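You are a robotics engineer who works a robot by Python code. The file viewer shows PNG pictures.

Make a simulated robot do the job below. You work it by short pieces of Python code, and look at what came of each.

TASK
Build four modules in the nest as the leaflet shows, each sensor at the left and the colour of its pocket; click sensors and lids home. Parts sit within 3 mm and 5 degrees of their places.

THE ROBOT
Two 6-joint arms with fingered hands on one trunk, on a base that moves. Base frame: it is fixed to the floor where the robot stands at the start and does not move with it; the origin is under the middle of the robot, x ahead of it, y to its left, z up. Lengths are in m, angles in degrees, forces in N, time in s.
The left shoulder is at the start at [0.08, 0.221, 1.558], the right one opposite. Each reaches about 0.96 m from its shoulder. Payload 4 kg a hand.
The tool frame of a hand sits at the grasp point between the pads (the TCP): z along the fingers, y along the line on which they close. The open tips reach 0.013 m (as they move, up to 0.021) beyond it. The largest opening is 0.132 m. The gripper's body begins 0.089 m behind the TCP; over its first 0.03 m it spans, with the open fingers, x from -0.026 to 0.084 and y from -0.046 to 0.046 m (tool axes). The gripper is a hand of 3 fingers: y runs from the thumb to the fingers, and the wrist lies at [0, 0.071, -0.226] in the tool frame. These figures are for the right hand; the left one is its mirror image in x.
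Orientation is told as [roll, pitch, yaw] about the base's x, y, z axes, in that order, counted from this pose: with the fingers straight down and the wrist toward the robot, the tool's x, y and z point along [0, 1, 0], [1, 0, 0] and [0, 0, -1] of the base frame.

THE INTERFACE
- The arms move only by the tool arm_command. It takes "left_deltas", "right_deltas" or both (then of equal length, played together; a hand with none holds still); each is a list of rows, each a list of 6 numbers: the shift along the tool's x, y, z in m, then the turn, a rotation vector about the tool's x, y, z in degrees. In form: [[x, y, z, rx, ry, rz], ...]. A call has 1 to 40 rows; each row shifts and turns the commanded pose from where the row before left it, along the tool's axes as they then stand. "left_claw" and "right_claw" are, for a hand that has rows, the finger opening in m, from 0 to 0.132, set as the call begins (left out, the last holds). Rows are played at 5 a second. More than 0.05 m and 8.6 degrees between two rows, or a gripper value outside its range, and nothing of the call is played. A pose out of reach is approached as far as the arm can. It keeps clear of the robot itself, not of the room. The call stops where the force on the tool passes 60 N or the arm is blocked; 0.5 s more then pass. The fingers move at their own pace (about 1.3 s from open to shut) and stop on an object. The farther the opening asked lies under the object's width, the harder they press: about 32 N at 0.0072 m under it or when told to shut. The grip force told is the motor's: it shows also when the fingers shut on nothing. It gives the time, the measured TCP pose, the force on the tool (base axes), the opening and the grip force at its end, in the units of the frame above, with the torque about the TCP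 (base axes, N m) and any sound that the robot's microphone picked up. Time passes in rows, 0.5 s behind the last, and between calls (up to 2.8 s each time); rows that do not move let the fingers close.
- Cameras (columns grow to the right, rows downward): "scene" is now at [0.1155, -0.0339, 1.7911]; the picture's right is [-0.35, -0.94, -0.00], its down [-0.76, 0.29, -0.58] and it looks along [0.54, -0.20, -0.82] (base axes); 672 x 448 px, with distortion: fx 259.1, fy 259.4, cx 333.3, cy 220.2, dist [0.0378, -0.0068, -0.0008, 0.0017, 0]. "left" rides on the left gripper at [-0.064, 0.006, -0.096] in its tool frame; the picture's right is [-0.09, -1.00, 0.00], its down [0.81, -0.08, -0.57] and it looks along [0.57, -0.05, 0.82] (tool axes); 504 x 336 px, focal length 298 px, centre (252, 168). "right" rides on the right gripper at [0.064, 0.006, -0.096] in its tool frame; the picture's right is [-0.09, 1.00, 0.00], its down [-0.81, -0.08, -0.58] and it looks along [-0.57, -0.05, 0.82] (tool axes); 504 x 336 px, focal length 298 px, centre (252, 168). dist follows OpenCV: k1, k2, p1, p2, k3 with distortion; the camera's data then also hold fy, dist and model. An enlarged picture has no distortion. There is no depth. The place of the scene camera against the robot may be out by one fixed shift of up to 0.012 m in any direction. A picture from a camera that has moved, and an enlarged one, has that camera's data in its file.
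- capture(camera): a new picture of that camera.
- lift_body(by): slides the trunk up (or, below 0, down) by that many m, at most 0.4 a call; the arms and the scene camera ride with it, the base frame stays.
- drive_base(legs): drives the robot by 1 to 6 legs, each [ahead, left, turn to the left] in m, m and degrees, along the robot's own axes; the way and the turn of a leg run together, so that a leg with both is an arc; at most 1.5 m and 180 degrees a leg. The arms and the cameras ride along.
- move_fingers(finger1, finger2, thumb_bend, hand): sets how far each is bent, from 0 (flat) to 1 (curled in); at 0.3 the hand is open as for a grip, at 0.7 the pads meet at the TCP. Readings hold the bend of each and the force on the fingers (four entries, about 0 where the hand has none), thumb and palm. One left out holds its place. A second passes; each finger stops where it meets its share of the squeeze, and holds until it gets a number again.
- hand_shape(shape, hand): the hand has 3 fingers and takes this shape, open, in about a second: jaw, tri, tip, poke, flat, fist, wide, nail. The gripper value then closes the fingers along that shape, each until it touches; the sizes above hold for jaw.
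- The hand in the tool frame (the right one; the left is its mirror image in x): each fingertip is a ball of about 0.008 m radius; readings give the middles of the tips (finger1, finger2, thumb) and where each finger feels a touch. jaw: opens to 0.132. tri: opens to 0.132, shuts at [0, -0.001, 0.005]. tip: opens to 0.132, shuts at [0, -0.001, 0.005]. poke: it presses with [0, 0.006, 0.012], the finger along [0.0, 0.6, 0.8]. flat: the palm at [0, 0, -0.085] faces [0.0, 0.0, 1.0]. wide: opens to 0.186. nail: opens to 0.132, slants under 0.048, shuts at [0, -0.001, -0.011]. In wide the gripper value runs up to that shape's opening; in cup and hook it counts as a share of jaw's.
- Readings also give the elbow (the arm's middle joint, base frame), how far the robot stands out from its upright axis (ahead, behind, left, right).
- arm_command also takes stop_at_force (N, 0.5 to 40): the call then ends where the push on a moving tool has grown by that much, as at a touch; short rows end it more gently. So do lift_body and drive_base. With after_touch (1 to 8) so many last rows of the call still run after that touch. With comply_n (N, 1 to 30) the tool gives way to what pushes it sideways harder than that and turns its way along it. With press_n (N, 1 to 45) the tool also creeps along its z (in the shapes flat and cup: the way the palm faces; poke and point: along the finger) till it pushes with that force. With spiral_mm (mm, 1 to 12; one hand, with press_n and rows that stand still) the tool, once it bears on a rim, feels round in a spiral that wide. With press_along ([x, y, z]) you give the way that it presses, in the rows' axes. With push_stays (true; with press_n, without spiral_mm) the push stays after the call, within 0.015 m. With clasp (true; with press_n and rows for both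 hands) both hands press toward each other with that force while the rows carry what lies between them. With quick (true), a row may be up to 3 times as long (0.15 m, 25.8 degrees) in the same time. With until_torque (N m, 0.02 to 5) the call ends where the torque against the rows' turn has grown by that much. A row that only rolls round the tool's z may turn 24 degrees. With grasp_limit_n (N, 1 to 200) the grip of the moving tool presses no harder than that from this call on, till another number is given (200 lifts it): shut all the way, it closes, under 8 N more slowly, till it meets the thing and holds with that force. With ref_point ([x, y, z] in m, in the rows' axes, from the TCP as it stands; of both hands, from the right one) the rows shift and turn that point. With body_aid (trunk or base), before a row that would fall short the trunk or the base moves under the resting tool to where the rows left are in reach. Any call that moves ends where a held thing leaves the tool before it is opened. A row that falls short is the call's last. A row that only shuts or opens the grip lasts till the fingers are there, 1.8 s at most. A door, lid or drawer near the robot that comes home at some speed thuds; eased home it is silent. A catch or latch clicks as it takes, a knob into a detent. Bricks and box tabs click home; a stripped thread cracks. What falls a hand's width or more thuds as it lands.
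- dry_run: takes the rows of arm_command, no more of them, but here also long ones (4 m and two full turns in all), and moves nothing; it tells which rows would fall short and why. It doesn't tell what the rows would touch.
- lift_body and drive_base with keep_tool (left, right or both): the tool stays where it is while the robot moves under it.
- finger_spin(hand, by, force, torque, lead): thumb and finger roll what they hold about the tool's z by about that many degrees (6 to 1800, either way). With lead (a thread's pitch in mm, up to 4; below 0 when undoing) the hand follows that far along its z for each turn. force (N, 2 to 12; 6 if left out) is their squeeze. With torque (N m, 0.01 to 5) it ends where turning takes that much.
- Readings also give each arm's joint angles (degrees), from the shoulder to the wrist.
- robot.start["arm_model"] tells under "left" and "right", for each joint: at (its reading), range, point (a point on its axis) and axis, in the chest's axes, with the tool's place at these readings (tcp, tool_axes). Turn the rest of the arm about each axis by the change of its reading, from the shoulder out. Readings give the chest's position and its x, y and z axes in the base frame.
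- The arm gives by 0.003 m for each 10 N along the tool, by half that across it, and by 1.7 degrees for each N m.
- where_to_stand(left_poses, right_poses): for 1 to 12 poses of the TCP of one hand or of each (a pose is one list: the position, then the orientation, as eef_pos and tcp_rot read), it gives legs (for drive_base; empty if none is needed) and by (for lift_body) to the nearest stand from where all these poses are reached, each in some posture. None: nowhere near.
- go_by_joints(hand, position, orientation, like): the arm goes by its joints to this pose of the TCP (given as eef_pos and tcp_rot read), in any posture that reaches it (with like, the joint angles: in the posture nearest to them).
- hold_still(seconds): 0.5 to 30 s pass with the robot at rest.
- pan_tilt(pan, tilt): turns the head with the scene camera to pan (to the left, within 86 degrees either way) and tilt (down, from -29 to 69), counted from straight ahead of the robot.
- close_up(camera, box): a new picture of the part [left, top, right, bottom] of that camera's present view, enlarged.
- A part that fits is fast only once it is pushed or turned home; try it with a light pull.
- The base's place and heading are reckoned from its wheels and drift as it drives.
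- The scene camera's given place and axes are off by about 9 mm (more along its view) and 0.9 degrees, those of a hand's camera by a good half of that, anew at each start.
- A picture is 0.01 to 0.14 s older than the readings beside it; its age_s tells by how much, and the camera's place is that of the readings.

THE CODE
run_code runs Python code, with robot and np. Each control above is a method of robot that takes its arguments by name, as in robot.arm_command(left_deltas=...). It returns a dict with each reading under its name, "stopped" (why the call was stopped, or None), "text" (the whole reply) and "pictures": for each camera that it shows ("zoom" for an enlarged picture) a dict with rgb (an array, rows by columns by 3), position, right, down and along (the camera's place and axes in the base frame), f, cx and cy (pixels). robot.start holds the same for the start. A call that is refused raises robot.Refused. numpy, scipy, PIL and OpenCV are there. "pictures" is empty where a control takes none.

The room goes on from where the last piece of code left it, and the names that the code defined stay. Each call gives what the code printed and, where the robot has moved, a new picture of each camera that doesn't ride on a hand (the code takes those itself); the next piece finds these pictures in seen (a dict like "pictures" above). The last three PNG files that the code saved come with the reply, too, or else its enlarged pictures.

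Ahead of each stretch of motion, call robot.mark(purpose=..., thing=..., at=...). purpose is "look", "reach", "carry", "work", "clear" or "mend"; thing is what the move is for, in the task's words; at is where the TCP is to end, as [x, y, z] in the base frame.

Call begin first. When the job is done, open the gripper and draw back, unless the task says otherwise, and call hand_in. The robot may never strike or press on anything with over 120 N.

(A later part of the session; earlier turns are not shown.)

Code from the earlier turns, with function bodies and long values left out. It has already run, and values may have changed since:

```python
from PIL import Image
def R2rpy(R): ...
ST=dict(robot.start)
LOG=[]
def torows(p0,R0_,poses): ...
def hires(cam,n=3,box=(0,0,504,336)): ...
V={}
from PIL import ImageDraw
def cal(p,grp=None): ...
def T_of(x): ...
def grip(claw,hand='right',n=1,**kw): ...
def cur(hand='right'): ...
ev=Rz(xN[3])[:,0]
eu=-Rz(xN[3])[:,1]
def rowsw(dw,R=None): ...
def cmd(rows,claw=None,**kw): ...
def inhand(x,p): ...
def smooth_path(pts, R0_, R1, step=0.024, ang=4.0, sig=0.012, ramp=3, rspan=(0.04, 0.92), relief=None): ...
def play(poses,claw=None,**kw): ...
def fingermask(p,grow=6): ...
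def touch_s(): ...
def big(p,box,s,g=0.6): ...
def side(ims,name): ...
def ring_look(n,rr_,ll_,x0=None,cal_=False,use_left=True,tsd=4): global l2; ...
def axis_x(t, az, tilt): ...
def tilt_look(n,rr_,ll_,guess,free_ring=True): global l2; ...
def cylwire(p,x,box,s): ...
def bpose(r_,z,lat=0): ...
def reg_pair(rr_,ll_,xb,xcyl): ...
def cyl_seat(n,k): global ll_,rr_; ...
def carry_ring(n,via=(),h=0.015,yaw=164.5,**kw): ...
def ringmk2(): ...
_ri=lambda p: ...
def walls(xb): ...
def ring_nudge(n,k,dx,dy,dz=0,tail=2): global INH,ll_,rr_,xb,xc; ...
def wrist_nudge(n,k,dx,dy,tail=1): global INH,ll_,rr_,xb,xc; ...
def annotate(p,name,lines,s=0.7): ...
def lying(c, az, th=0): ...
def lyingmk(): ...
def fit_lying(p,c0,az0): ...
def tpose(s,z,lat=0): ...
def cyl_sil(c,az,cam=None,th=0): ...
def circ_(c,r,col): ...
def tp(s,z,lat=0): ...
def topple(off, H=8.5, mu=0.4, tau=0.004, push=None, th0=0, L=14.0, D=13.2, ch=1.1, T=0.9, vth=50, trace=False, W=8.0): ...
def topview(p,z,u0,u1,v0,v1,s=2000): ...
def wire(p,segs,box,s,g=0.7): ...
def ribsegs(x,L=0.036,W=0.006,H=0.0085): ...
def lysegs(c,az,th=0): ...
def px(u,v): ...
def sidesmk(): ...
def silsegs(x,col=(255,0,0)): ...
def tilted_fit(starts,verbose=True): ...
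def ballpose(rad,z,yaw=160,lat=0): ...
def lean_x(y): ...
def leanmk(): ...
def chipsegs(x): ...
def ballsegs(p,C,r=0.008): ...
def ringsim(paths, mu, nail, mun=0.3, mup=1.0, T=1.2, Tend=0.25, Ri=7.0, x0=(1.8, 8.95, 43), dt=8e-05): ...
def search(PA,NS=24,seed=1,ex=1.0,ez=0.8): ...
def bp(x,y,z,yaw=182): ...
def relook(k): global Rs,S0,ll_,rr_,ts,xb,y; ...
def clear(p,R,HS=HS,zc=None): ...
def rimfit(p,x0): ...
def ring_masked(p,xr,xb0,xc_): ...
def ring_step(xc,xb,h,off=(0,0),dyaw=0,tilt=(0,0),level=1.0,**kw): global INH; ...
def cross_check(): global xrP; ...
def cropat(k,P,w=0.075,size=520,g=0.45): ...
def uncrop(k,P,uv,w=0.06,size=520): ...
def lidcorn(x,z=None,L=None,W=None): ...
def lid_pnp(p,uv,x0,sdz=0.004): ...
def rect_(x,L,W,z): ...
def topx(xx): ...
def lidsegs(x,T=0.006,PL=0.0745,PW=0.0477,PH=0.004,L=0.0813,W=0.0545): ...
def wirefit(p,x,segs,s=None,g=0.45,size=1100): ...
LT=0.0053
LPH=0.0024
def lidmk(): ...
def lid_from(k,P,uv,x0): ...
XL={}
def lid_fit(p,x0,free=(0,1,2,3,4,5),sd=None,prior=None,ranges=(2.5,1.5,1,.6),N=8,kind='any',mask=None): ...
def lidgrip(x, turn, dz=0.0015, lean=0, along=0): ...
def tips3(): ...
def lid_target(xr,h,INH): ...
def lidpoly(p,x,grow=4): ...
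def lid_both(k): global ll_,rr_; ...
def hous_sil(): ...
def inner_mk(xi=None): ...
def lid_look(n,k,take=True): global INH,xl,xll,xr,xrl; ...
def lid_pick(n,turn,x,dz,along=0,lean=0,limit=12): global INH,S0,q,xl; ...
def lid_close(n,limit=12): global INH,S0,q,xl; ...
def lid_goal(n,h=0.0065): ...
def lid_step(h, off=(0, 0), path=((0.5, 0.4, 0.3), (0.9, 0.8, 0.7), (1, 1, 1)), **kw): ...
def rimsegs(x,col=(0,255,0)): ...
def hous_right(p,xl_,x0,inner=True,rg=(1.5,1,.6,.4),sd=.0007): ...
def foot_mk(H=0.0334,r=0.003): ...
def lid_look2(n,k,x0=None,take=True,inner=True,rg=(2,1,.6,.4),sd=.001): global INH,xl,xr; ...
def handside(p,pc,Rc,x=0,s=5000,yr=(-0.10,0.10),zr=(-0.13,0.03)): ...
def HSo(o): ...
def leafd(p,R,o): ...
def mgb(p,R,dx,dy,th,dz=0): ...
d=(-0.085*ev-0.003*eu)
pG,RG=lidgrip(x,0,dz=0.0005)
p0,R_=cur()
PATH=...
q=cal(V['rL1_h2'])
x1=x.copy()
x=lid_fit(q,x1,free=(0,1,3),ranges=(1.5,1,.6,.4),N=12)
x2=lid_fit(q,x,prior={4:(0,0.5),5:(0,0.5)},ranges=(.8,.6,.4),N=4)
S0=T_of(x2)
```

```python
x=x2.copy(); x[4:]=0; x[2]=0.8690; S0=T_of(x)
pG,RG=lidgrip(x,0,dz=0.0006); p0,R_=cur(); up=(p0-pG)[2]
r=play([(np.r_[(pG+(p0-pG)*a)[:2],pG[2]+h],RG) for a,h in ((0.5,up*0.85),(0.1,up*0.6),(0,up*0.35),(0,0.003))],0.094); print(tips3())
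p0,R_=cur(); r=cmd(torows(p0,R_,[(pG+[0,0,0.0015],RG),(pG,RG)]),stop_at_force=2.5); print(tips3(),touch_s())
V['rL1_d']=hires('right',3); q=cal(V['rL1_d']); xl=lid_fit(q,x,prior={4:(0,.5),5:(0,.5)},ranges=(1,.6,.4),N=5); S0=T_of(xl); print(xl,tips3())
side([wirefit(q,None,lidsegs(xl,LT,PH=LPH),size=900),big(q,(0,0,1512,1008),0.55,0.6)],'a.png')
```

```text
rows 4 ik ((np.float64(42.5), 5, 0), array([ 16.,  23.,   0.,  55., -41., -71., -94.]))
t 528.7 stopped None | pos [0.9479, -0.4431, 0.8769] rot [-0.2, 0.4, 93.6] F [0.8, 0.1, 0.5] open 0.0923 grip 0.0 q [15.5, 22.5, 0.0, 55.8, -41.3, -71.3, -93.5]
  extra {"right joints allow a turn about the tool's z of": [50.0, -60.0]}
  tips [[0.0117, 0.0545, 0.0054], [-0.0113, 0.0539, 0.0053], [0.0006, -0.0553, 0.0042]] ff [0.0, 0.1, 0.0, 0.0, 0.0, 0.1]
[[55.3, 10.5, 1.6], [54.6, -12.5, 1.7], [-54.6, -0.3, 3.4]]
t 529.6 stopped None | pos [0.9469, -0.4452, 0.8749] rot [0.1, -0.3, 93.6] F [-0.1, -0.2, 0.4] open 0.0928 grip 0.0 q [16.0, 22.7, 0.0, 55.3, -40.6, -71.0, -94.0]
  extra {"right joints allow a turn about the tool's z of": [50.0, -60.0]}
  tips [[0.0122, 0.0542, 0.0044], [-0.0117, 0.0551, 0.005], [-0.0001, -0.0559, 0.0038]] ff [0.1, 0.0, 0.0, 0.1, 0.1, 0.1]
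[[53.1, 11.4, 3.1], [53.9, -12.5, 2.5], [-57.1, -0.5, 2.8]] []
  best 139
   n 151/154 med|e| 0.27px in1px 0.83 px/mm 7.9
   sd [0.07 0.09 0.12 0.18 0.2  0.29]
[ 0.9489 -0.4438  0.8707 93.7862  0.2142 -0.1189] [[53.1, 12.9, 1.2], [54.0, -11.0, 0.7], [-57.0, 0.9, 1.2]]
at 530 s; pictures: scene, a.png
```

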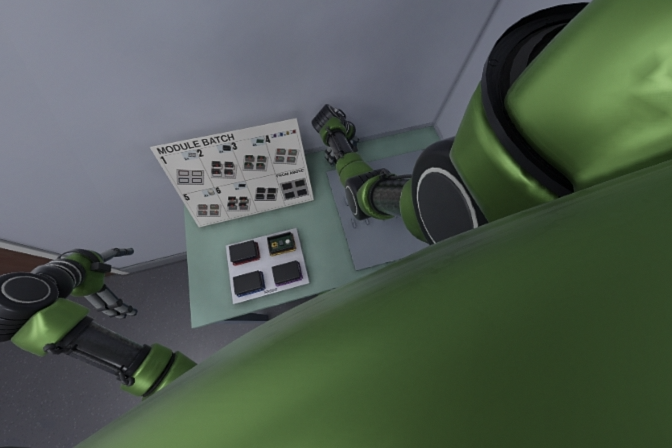

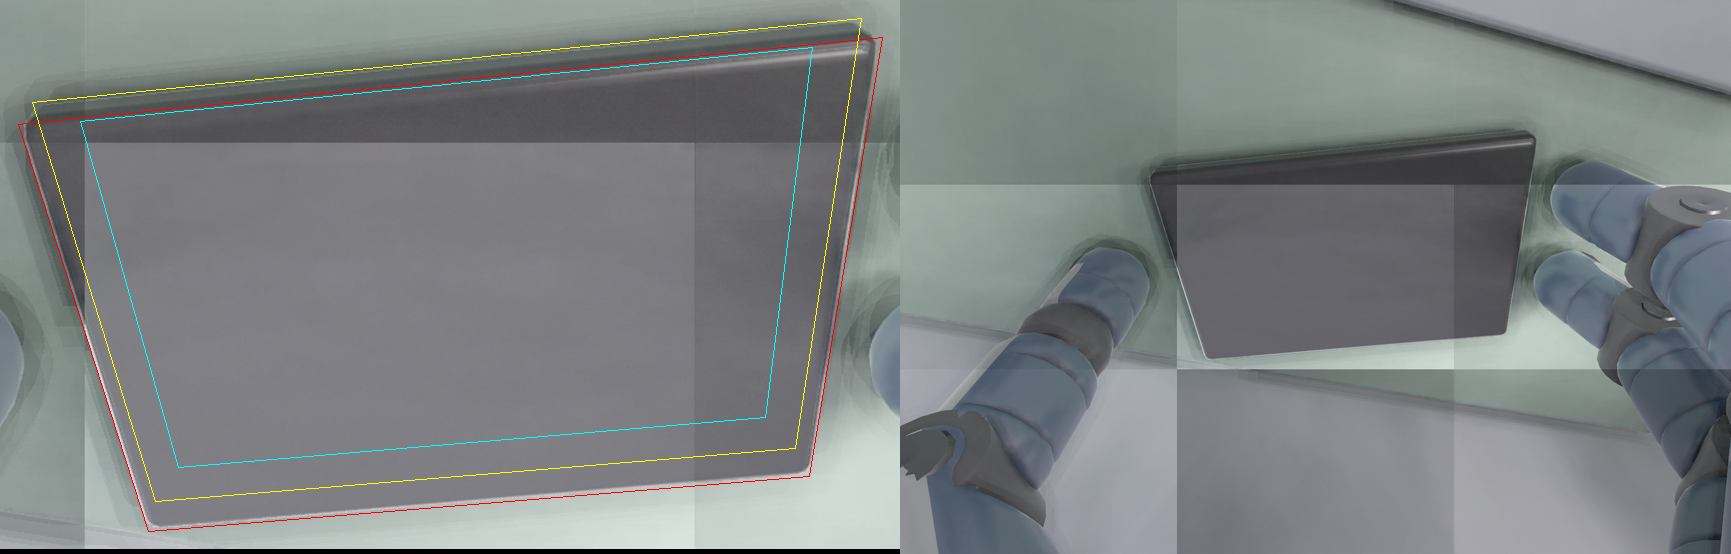

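```python
r=cmd(rowsw([S0[1]@[0.0012,-0.0004,-0.0006],S0[1]@[0.0003,0,-0.0008]])+[[0.]*6],stop_at_force=2.5); print(tips3(),touch_s())
V['rL1_d2']=hires('right',3); q=cal(V['rL1_d2']); xl=lid_fit(q,xl,prior={4:(0,.5),5:(0,.5)},ranges=(1,.6,.4),N=5); S0=T_of(xl); print(xl,tips3())
```

```text
t 530.3 stopped None | pos [0.9483, -0.4437, 0.8736] rot [0.1, -0.3, 93.6] F [-0.7, -0.1, 1.4] open 0.0929 grip 0.1 q [15.8, 22.8, 0.0, 55.1, -40.7, -71.0, -93.8]
  extra {'right_touch': [[0.0097, 0.0584, 0.0142], None, None], "right joints allow a turn about the tool's z of": [50.0, -60.0]}
  tips [[0.0122, 0.0542, 0.0044], [-0.0117, 0.0551, 0.005], [-0.0001, -0.0559, 0.0038]] ff [0.6, 0.2, 0.0, 0.1, 0.1, 0.0]
[[54.4, 14.2, -1.7], [55.3, -9.7, -2.2], [-55.7, 2.3, -1.5]] [array([ 58.7,  11.7, -11.5]), None, None]
  best 86
   n 101/154 med|e| 0.26px in1px 0.74 px/mm 7.9
   sd [0.13 0.12 0.13 0.23 0.26 0.33]
[ 0.9505 -0.4444  0.8692 93.8227  0.0153  0.2643] [[55.1, 15.7, 0.3], [55.9, -8.2, -0.3], [-55.0, 3.8, -0.3]]
at 530 s; pictures: scene, 3567_zoom.png, 3568_zoom.png, 3569_zoom.png
```

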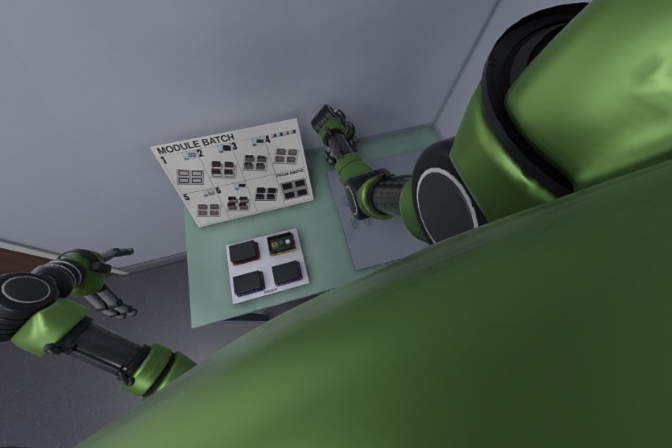

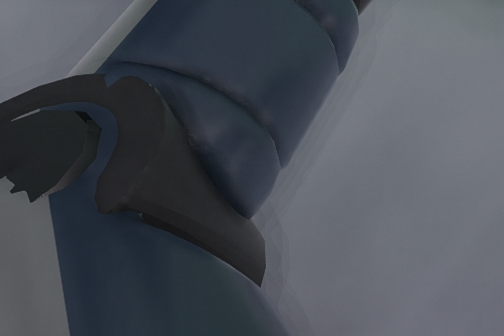

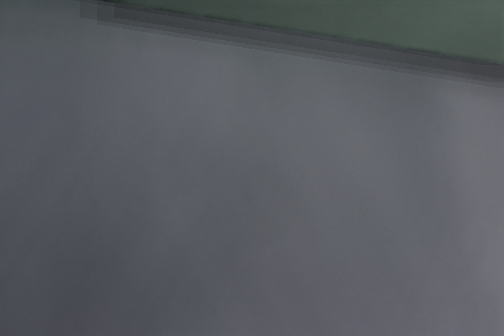

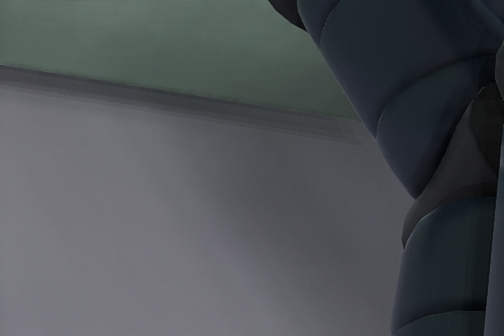

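```python
r=grip(0.068,grasp_limit_n=10)
V['rL1_g']=hires('right',3); q=cal(V['rL1_g'])
def lid_best(q,x0,offs=((0,0),(0,.002),(0,-.002),(.002,0),(-.002,0)),**kw):
    import io,contextlib,re
    res=[]; m=fingermask(q,5)
    for o in offs:
        x1=np.array(x0,float); x1[:3]+=T_of(x0)[1]@np.r_[o,0]; f=io.StringIO()
        with contextlib.redirect_stdout(f): xx=lid_fit(q,x1,mask=m,ranges=(1.2,.8,.5,.4),N=5,**kw)
        s=int(re.search(r'best (\d+)',f.getvalue()).group(1)); res.append((s,xx))
    print([s for s,_ in res]); return max(res,key=lambda a:a[0])[1]
xl=lid_best(q,np.r_[0.9485,-0.4438,0.8695,93.8,0,0],prior={4:(0,2),5:(0,2)}); S0=T_of(xl); INH=inhand(xl,q); print(xl,tips3(),touch_s(),INH[0]*1000)
side([wirefit(q,None,lidsegs(xl,LT,PH=LPH),size=900),big(q,(0,0,1512,1008),0.55,0.6)],'a.png')
```

```text
t 531.2 stopped None | pos [0.9486, -0.4437, 0.8739] rot [0.1, -0.3, 93.6] F [-0.7, -0.1, 2.0] open 0.0769 grip 9.9 q [15.8, 22.8, 0.0, 55.1, -40.7, -71.0, -93.7]
  extra {'left_mean force': [-0.01, 0.09, -0.02], 'right_mean force': [-0.03, -0.38, 1.41], 'right_touch': [[0.0108, 0.042, 0.0069], [-0.0118, 0.0416, 0.0058], [0.0, -0.0422, 0.0066]], "right joints allow a turn about the tool's z of": [50.0, -60.0]}
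  tips [[0.0116, 0.0468, 0.0053], [-0.0123, 0.0469, 0.0047], [0.0001, -0.0466, 0.0036]] ff [3.3, 3.9, 0.1, 0.0, 7.6, 0.1]
[107, 122, 90, 79, 101]
[ 0.9473 -0.4438  0.8688 93.5685  0.3177  0.0041] [[46.9, 11.9, -0.2], [47.0, -12.0, 0.5], [-46.5, 0.4, 1.0]] [array([42.1, 11.1, -1.8]), array([ 41.7, -11.5,  -0.6]), array([-42.1,   0.2,  -1.9])] [-0.2714 -0.0912  4.9025]
at 531 s; pictures: scene, a.png
```

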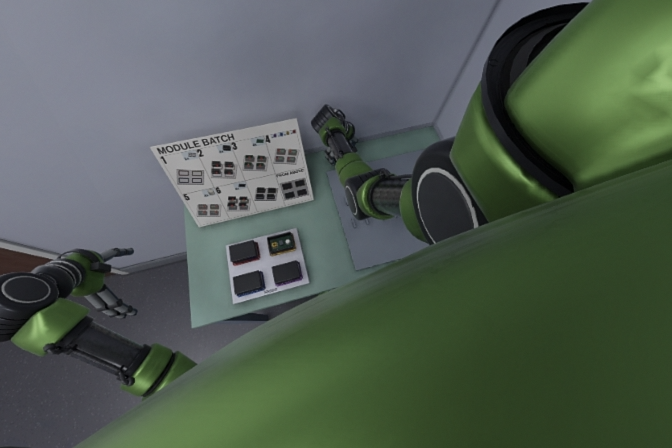

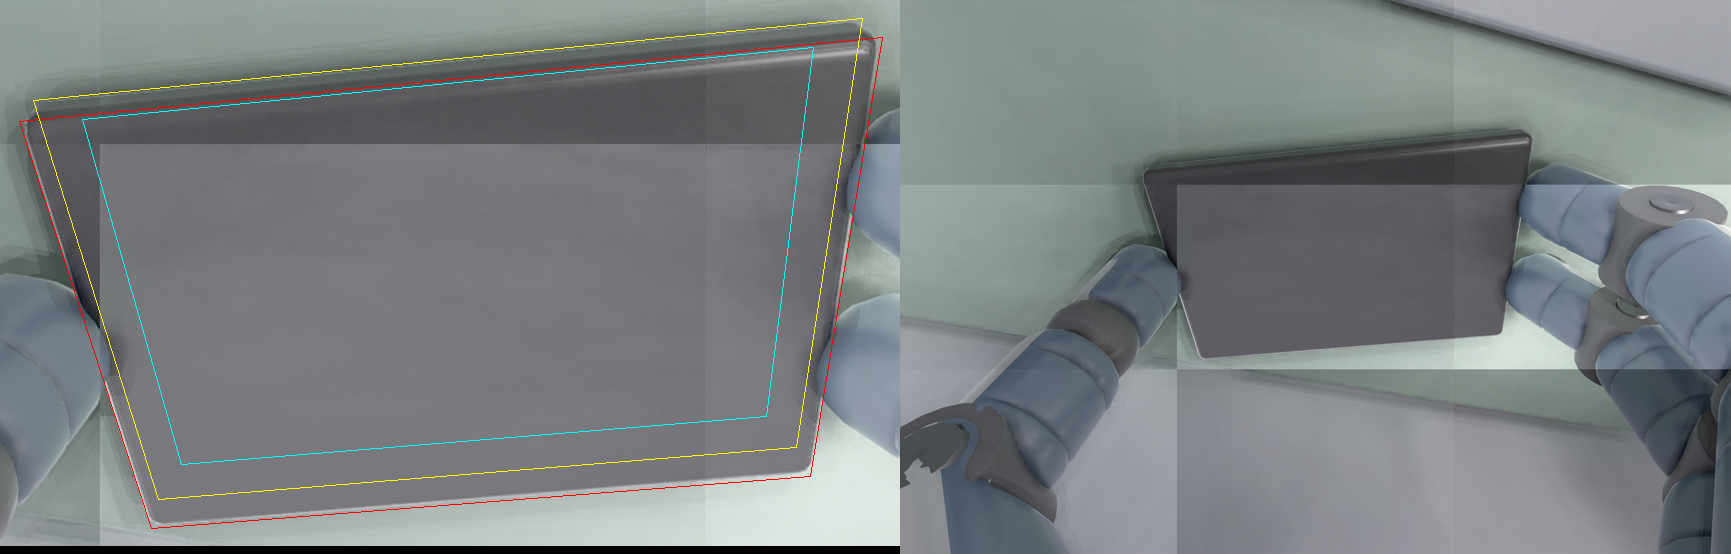

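```python
for l in LOG:
    if l['time_s']>470 and l.get('right_touch') and l['right_finger_force']>3:
        T_=np.array(l['right_fingertips']); s=[]
        for i,t in enumerate(l['right_touch']):
            if t: dd=np.array(t)-T_[i]; s.append((round(np.degrees(np.arctan2(dd[2],abs(dd[1])))),round(t[2]*1000,1),round(T_[i,2]*1000,1)))
            else: s.append(None)
        print(round(l['time_s'],1),l['right_opening'],l['right_finger_force'],round(l['right_eef_pos'][2],4),[tuple(map(float,a)) if a else None for a in s])
```

```text
479.2 0.0508 12.4 0.8825 [(10.0, 5.5, 4.7), (10.0, 5.8, 4.8), (28.0, 5.8, 2.4)]
486.8 0.0423 11.3 0.9304 [(8.0, 5.8, 5.1), (20.0, 7.2, 5.1), (79.0, 14.2, 4.5)]
488.0 0.0423 11.2 0.9306 [(5.0, 5.6, 5.1), (32.0, 8.4, 5.1), (78.0, 14.1, 4.5)]
489.2 0.0422 9.4 0.9277 [(7.0, 5.6, 5.1), (22.0, 7.5, 5.5), (84.0, 13.4, 4.5)]
491.0 0.0424 11.7 0.9222 [(11.0, 6.1, 5.1), (1.0, 5.6, 5.5), (81.0, 13.7, 2.9)]
503.0 0.0513 10.8 0.8743 [(-9.0, 5.0, 6.1), (0.0, 5.0, 5.0), (10.0, 3.9, 2.9)]
508.2 0.0508 10.9 0.9269 [(1.0, 5.1, 5.0), (-1.0, 4.9, 5.0), (-1.0, 4.0, 4.1)]
509.6 0.0508 11.1 0.9211 [(6.0, 5.5, 5.0), (2.0, 5.3, 5.0), (2.0, 4.4, 4.1)]
511.8 0.0504 11.1 0.9155 [(6.0, 5.6, 5.0), (-1.0, 4.7, 4.8), (-3.0, 3.6, 4.1)]
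531.2 0.0769 9.9 0.8739 [(18.0, 6.9, 5.3), (12.0, 5.8, 4.7), (34.0, 6.6, 3.6)]
at 531 s; pictures: none, as the robot has not moved
```

```python
robot.mark(purpose='reach',thing='last lid (thumb lower on its edge)',at=[float(a) for a in cur()[0]-[0,0,0.001]])
r=cmd([[0.]*6,[0.,0.,0.,-0.6,0.,0.],[0.,0.,0.,-0.6,0.,0.],[0.]*6],0.087,ref_point=[0,0.050,0.013],stop_at_force=4); print(tips3(),touch_s())
```

```text
t 532.9 stopped None | pos [0.9486, -0.444, 0.8739] rot [0.2, -1.0, 93.9] F [-0.1, 0.5, 3.9] open 0.0871 grip 0.1 q [16.1, 23.0, 0.0, 54.8, -40.0, -70.7, -94.5]
  extra {'right_touch': [None, None, [-0.0016, -0.0587, 0.0132]], "right joints allow a turn about the tool's z of": [50.0, -60.0]}
  tips [[0.0126, 0.0522, 0.0049], [-0.0122, 0.0513, 0.0051], [0.0002, -0.0529, 0.0034]] ff [0.0, 0.0, 0.1, 0.1, 4.0, 0.0]
[[53.1, 12.3, 1.2], [52.4, -12.5, 1.0], [-51.9, -0.8, 0.9]] [None, None, array([-57.5,  -2.7,  -9. ])]
at 533 s; pictures: scene
```

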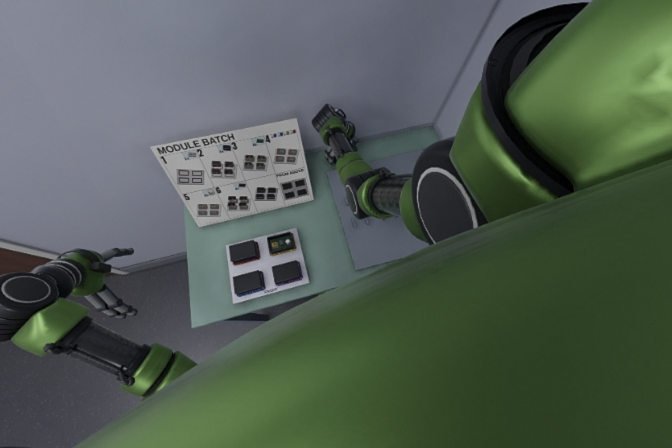

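```python
r=cmd([[0.,0.,0.,0.25,0.,0.],[0.]*6,[0.]*6],ref_point=[0,-0.056,0.013],press_n=8); print(tips3(),touch_s())
```

```text
t 533.8 stopped None | pos [0.9487, -0.4441, 0.8737] rot [0.2, -0.5, 93.9] F [-0.9, 0.0, 8.4] open 0.088 grip 0.0 q [15.9, 23.2, 0.0, 54.3, -40.5, -70.7, -94.0]
  extra {'left_mean force': [-0.19, -0.22, 0.13], 'right_mean force': [-1.93, 0.23, 7.74], 'right_touch': [None, None, [-0.0009, -0.059, 0.0131]], "right joints allow a turn about the tool's z of": [50.0, -60.0]}
  tips [[0.0126, 0.0522, 0.0049], [-0.0122, 0.0513, 0.0051], [0.0002, -0.0529, 0.0034]] ff [0.1, 0.1, 0.1, 0.0, 8.0, 0.1]
[[52.4, 12.2, 1.6], [51.7, -12.6, 1.4], [-52.6, -0.8, 2.1]] [None, None, array([-58.6,  -1.9,  -7.7])]
at 534 s; pictures: scene
```

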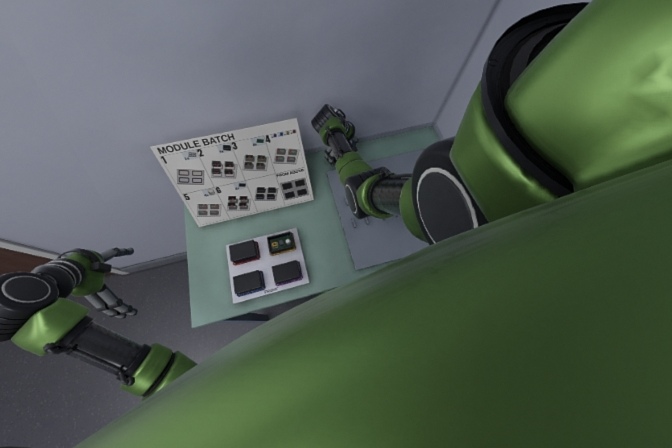

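```python
print(ST['right_bend'],ST['right_shape'])
D_=[(l['right_bend'],l['right_fingertips'],l['right_finger forces'],l['right_shape'],l['time_s'],l.get('right_touch')) for l in LOG if 'right_bend' in l]
from collections import defaultdict
for i,nm in ((0,'f1'),(1,'f2'),(2,'th')):
    B_=defaultdict(list); seen_=set()
    for b,t,f,s,ts,to in D_:
        if s not in ('jaw',) and 'finger' not in str(s): continue
        if (f[4] if i==2 else f[i])>0.5 or tuple(t[i]) in seen_: continue
        seen_.add(tuple(t[i])); B_[round(b[i]/0.03)*0.03].append(np.r_[b[i],t[i]])
    print(nm,[(np.round(np.mean(v,0)*[1,1000,1000,1000],2)[[0,2,3]].tolist(),len(v)) for k,v in sorted(B_.items())])
print(set(d[3] for d in D_))
for b,t,f,s,ts,to in D_:
    if to and s=='jaw':
        for i in range(3):
            if to[i] and to[i][2]-t[i][2]>0.0075: print(round(ts,1),i,b[i],np.round((np.array(to[i])-t[i])*1000,1),f[4] if i==2 else f[i])
```

```text
[0.43, 0.43, 0.43] tip
f1 [([0.03, 101.0, -11.0], 1), ([0.18, 87.7, -3.1], 1), ([0.3, 74.2, 5.3], 1), ([0.4, 57.4, 5.25], 2), ([0.42, 54.8, 4.4], 1), ([0.45, 48.53, 5.02], 6), ([0.54, 31.2, 10.1], 1), ([0.6, 22.65, 7.8], 2), ([0.63, 19.06, 5.7], 21), ([0.66, 14.88, 5.73], 17), ([0.69, 10.35, 4.58], 6), ([0.72, 5.65, 3.2], 11)]
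f2 [([0.03, 101.6, -11.6], 1), ([0.11, 91.85, -3.35], 2), ([0.14, 89.8, -2.5], 2), ([0.28, 76.6, 4.8], 1), ([0.3, 74.0, 4.9], 1), ([0.36, 62.6, 6.9], 1), ([0.4, 57.8, 5.05], 2), ([0.42, 55.4, 4.4], 1), ([0.46, 48.55, 5.02], 6), ([0.51, 38.3, 9.1], 1), ([0.55, 32.8, 8.75], 2)]
th [([0.3, -75.2, 3.8], 1), ([0.32, -70.65, 4.55], 4), ([0.39, -58.65, 4.6], 2), ([0.42, -57.6, 3.6], 1), ([0.45, -50.62, 4.36], 5), ([0.47, -48.9, 4.4], 1), ([0.61, -23.9, 3.7], 1), ([0.64, -19.19, 4.18], 12), ([0.66, -15.65, 4.44], 11), ([0.69, -11.6, 4.34], 14), ([0.72, -6.13, 2.89], 14)]
{'fingers', 'jaw', 'tip'}
at 534 s; pictures: none, as the robot has not moved
```

```python
prev=None
for l in LOG:
    s=l.get('right_shape')
    if s!=prev: print(round(l['time_s'],1),s,l['right_opening'],l['right_bend'],end=' | ')
    prev=s
print()
for l in LOG:
    if l.get('right_shape')=='jaw' and l['time_s']<130: print(round(l['time_s'],1),l['right_opening'],l['right_bend'],np.round(np.array(l['right_fingertips'])*1000,1).tolist(),l.get('right_touch'))
print([ (k,V[k].get('cam')) for k in list(V.keys())[:60]])
```

```text
5.7 jaw 0.1319 [0.3, 0.3, 0.3] | 74.3 tip 0.1316 [0.3, 0.3, 0.3] | 96.9 fingers 0.0317 [0.62, 0.51, 0.61] | 118.8 tip 0.027 [0.62, 0.62, 0.62] | 152.6 fingers 0.0242 [0.64, 0.55, 0.64] | 183.9 tip 0.0184 [0.65, 0.65, 0.64] | 206.5 fingers 0.0246 [0.63, 0.54, 0.64] | 455.5 tip 0.0677 [0.49, 0.49, 0.5] | 
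5.7 0.1319 [0.3, 0.3, 0.3] [[11.6, 74.2, 5.3], [-11.5, 74.0, 4.9], [-0.2, -75.2, 3.8]] None
9.0 0.1319 [0.3, 0.3, 0.3] [[11.6, 74.2, 5.3], [-11.5, 74.0, 4.9], [-0.2, -75.2, 3.8]] None
10.1 0.1319 [0.3, 0.3, 0.3] [[11.6, 74.2, 5.3], [-11.5, 74.0, 4.9], [-0.2, -75.2, 3.8]] None
12.6 0.101 [0.4, 0.4, 0.39] [[11.9, 57.1, 5.1], [-12.4, 57.8, 5.4], [0.0, -59.0, 4.9]] None
14.3 0.0852 [0.45, 0.45, 0.44] [[11.8, 49.8, 4.9], [-11.6, 50.0, 4.3], [-0.5, -51.7, 4.6]] None
15.5 0.0513 [0.55, 0.55, 0.54] [[11.4, 32.7, 5.4], [-12.1, 32.6, 5.5], [-0.3, -32.3, 2.9]] [[0.0122, 0.0277, 0.0045], [-0.0122, 0.0281, 0.005], [0.0002, -0.0266, 0.0026]]
18.1 0.05 [0.55, 0.55, 0.54] [[11.4, 32.7, 5.4], [-12.1, 32.6, 5.5], [-0.6, -34.8, 3.8]] [[0.0122, 0.0271, 0.0044], [-0.0121, 0.027, 0.0045], [-0.0001, -0.028, 0.0039]]
20.6 0.05 [0.55, 0.55, 0.54] [[11.4, 32.7, 5.4], [-12.1, 32.6, 5.5], [-0.6, -34.8, 3.8]] [[0.0126, 0.0266, 0.005], [-0.0119, 0.0275, 0.0047], [-0.0002, -0.0277, 0.0041]]
21.8 0.0783 [0.46, 0.46, 0.47] [[12.7, 46.9, 5.8], [-12.2, 46.8, 4.3], [0.0, -48.9, 4.4]] None
25.2 0.0837 [0.44, 0.45, 0.45] [[12.0, 50.2, 5.8], [-11.8, 49.7, 5.7], [0.7, -51.5, 4.0]] None
26.7 0.0837 [0.44, 0.45, 0.45] [[12.0, 50.2, 5.8], [-11.8, 49.7, 5.7], [0.7, -51.5, 4.0]] None
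28.1 0.0506 [0.54, 0.54, 0.55] [[11.8, 34.3, 5.5], [-12.2, 34.2, 4.4], [0.2, -32.5, 2.5]] [[0.0113, 0.0281, 0.0044], [-0.0117, 0.0291, 0.0054], [0.0002, -0.0271, 0.0031]]
31.9 0.0506 [0.54, 0.54, 0.55] [[11.8, 34.3, 5.5], [-12.2, 34.2, 4.4], [0.2, -32.5, 2.5]] [[0.0109, 0.0277, 0.0051], [-0.0122, 0.029, 0.0042], [-0.0002, -0.0268, 0.0028]]
33.6 0.0506 [0.54, 0.54, 0.55] [[11.8, 34.3, 5.5], [-12.2, 34.2, 4.4], [-0.1, -31.4, 2.8]] [[0.0114, 0.0284, 0.0044], [-0.0121, 0.0291, 0.0047], [0.0005, -0.0256, 0.0036]]
36.1 0.0799 [0.46, 0.46, 0.45] [[11.5, 46.4, 4.8], [-12.0, 46.9, 5.6], [0.2, -48.7, 4.0]] None
42.2 0.0858 [0.45, 0.45, 0.44] [[12.2, 49.9, 4.6], [-12.4, 50.2, 5.4], [0.2, -52.0, 5.0]] None
44.1 0.0505 [0.55, 0.55, 0.54] [[11.8, 32.7, 5.1], [-12.1, 32.4, 5.3], [-0.7, -34.1, 3.1]] [[0.012, 0.027, 0.0048], [-0.0114, 0.0268, 0.0045], [-0.0004, -0.0285, 0.0032]]
49.7 0.0498 [0.55, 0.55, 0.54] [[11.6, 31.2, 5.2], [-12.2, 32.3, 4.1], [0.1, -34.1, 4.1]] [[0.0125, 0.0267, 0.0053], [-0.012, 0.0274, 0.0046], [-0.0008, -0.0279, 0.0037]]
52.0 0.0492 [0.56, 0.55, 0.55] [[11.6, 31.2, 5.2], [-12.2, 32.3, 4.1], [0.1, -34.1, 4.1]] [[0.0126, 0.0269, 0.0047], [-0.0118, 0.0274, 0.0056], [0.0004, -0.0274, 0.0032]]
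53.3 0.0795 [0.46, 0.46, 0.46] [[12.1, 48.0, 4.2], [-12.0, 47.7, 4.8], [0.1, -49.2, 4.2]] None
59.2 0.1007 [0.4, 0.4, 0.39] [[12.2, 57.7, 5.4], [-11.5, 57.8, 4.7], [0.0, -58.3, 4.3]] None
60.6 0.1007 [0.4, 0.4, 0.39] [[12.2, 57.7, 5.4], [-11.5, 57.8, 4.7], [0.0, -58.3, 4.3]] None
61.9 0.0768 [0.47, 0.47, 0.47] [[11.8, 47.4, 3.8], [-12.1, 46.5, 5.2], [-0.2, -47.5, 4.2]] [[0.0122, 0.0405, 0.0048], [-0.0123, 0.0411, 0.0056], [0.0009, -0.041, 0.004]]
63.0 0.0767 [0.47, 0.47, 0.47] [[11.8, 47.4, 3.8], [-12.1, 46.5, 5.2], [-0.2, -47.5, 4.2]] [[0.0124, 0.041, 0.005], [-0.0122, 0.0405, 0.0049], [0.0003, -0.0409, 0.0042]]
68.6 0.076 [0.47, 0.47, 0.48] [[11.6, 46.3, 5.4], [-12.1, 46.5, 5.2], [-0.2, -47.5, 4.2]] [[0.0118, 0.0412, 0.0054], [-0.0123, 0.0419, 0.0046], [0.0001, -0.0412, 0.0035]]
70.5 0.076 [0.47, 0.47, 0.48] [[11.6, 46.3, 5.4], [-12.5, 45.9, 5.2], [-0.2, -47.5, 4.2]] [[0.0119, 0.0406, 0.0052], [-0.012, 0.0413, 0.0044], [0.0002, -0.0402, 0.0039]]
71.6 0.0933 [0.42, 0.42, 0.42] [[12.4, 54.8, 4.4], [-11.6, 55.4, 4.4], [0.8, -57.6, 3.6]] None
73.4 0.0934 [0.41, 0.41, 0.42] [[12.4, 54.8, 4.4], [-11.6, 55.4, 4.4], [0.8, -57.6, 3.6]] None
[('r0', 'right'), ('l0', 'left'), ('r1', 'right'), ('l1', 'left'), ('r2', 'right'), ('r3', 'right'), ('r4', 'right'), ('l4', 'left'), ('l4b', 'left'), ('r5', 'right'), ('l5', 'left'), ('r6', 'right'), ('r7', 'right'), ('r8', 'right'), ('l8', 'left'), ('r9', 'right'), ('r10', 'right'), ('r11', 'right'), ('l11', 'left'), ('r12', 'right'), ('l12', 'left'), ('r13', 'right'), ('r14', 'right'), ('r15', 'right'), ('l15', 'left'), ('r16', 'right'), ('l16', 'left'), ('r17', 'right'), ('l17', 'left'), ('r18', 'right'), ('r19', 'right'), ('r20', 'right'), ('r21', 'right'), ('r22', 'right'), ('l22', 'left'), ('r23', 'right'), ('l23', 'left'), ('r24', 'right'),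 ('l24', 'left'), ('r25', 'right'), ('l25', 'left'), ('r26', 'right'), ('r27', 'right'), ('r28', 'right'), ('r29', 'right'), ('r30', 'right'), ('l30', 'left'), ('r31', 'right'), ('l31', 'left'), ('r32', 'right'), ('l32', 'left'), ('r33', 'right'), ('l33', 'left'), ('r34', 'right'), ('l34', 'left'), ('r35', 'right'), ('l35', 'left'), ('r36', 'right'), ('r37', 'right'), ('rt', 'right')]
at 534 s; pictures: none, as the robot has not moved
```

```python
ks=[k for k in V if k.startswith('r') and V[k].get('cam')=='right'][:36]
W_=Image.new('RGB',(6*252,6*168))
for i,k in enumerate(ks):
    im=Image.fromarray(((np.asarray(V[k]['rgb'])/255.)**0.6*255).astype(np.uint8)).resize((252,168)); ImageDraw.Draw(im).text((2,2),k+str(V[k]['rgb'].shape[:2]),fill=(255,255,0)); W_.paste(im,(252*(i%6),168*(i//6)))
W_.save('a.png')
```

```text
at 534 s; pictures: a.png
```

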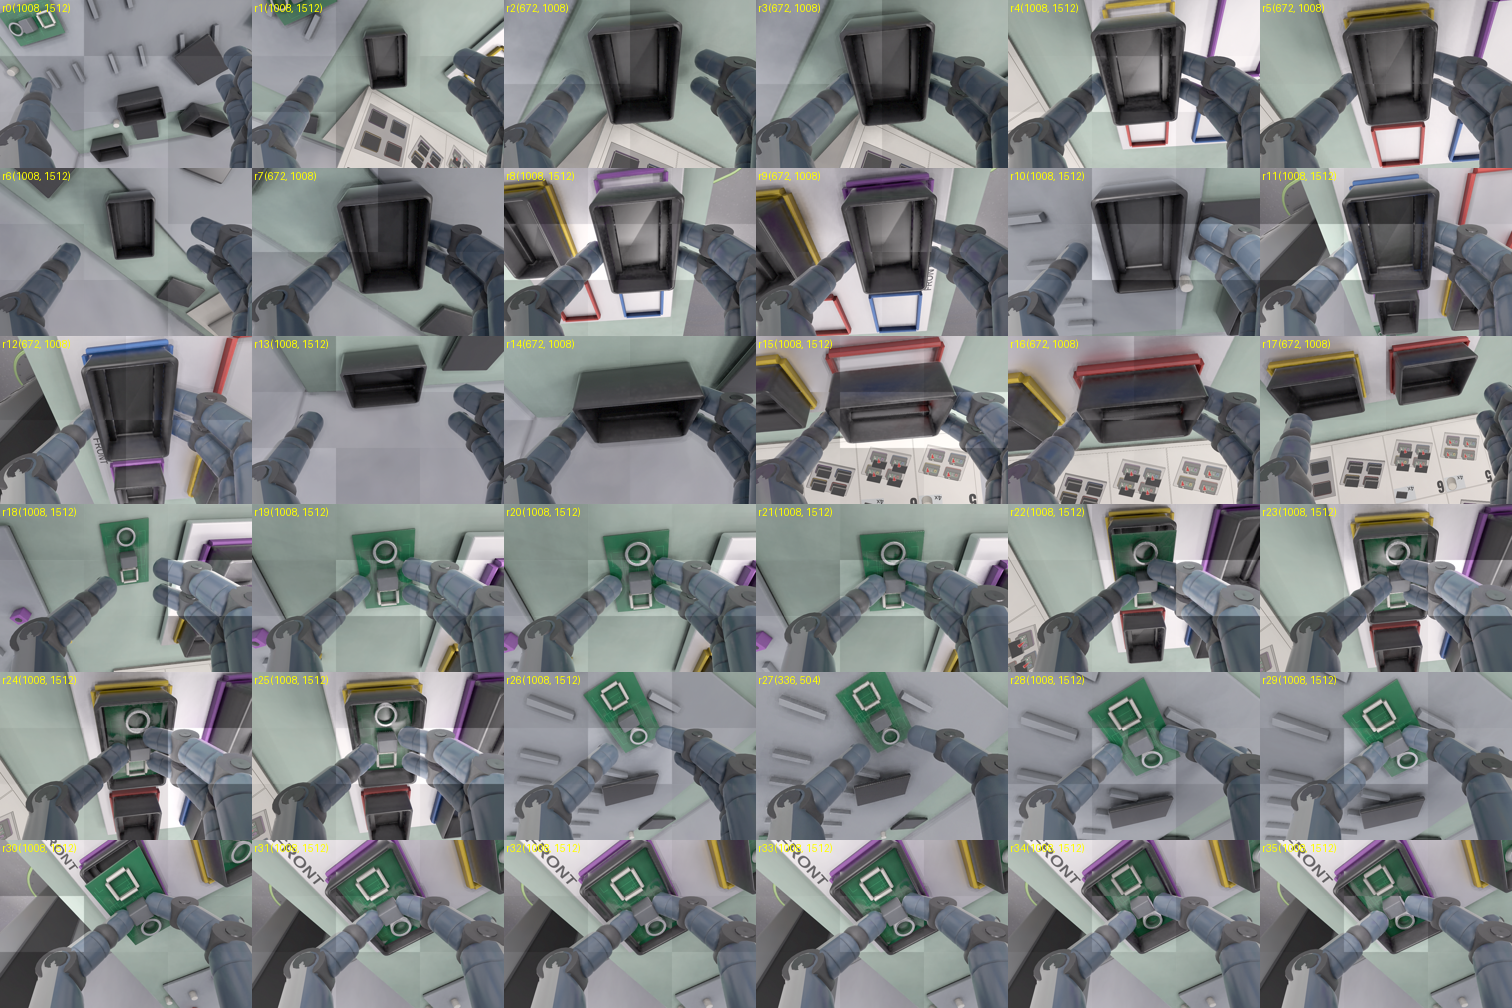

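```python
a=big(V['r15'],(0,0,1512,1008),0.62,0.5); b=big(V['rL1_g'],(0,0,1512,1008),0.62,0.5); side([a,b],'a.png')
V['rL1_e']=hires('right',3); big(V['rL1_e'],(0,0,1512,1008),1,0.5).save('b.png')
```

```text
at 534 s; pictures: a.png, b.png
```

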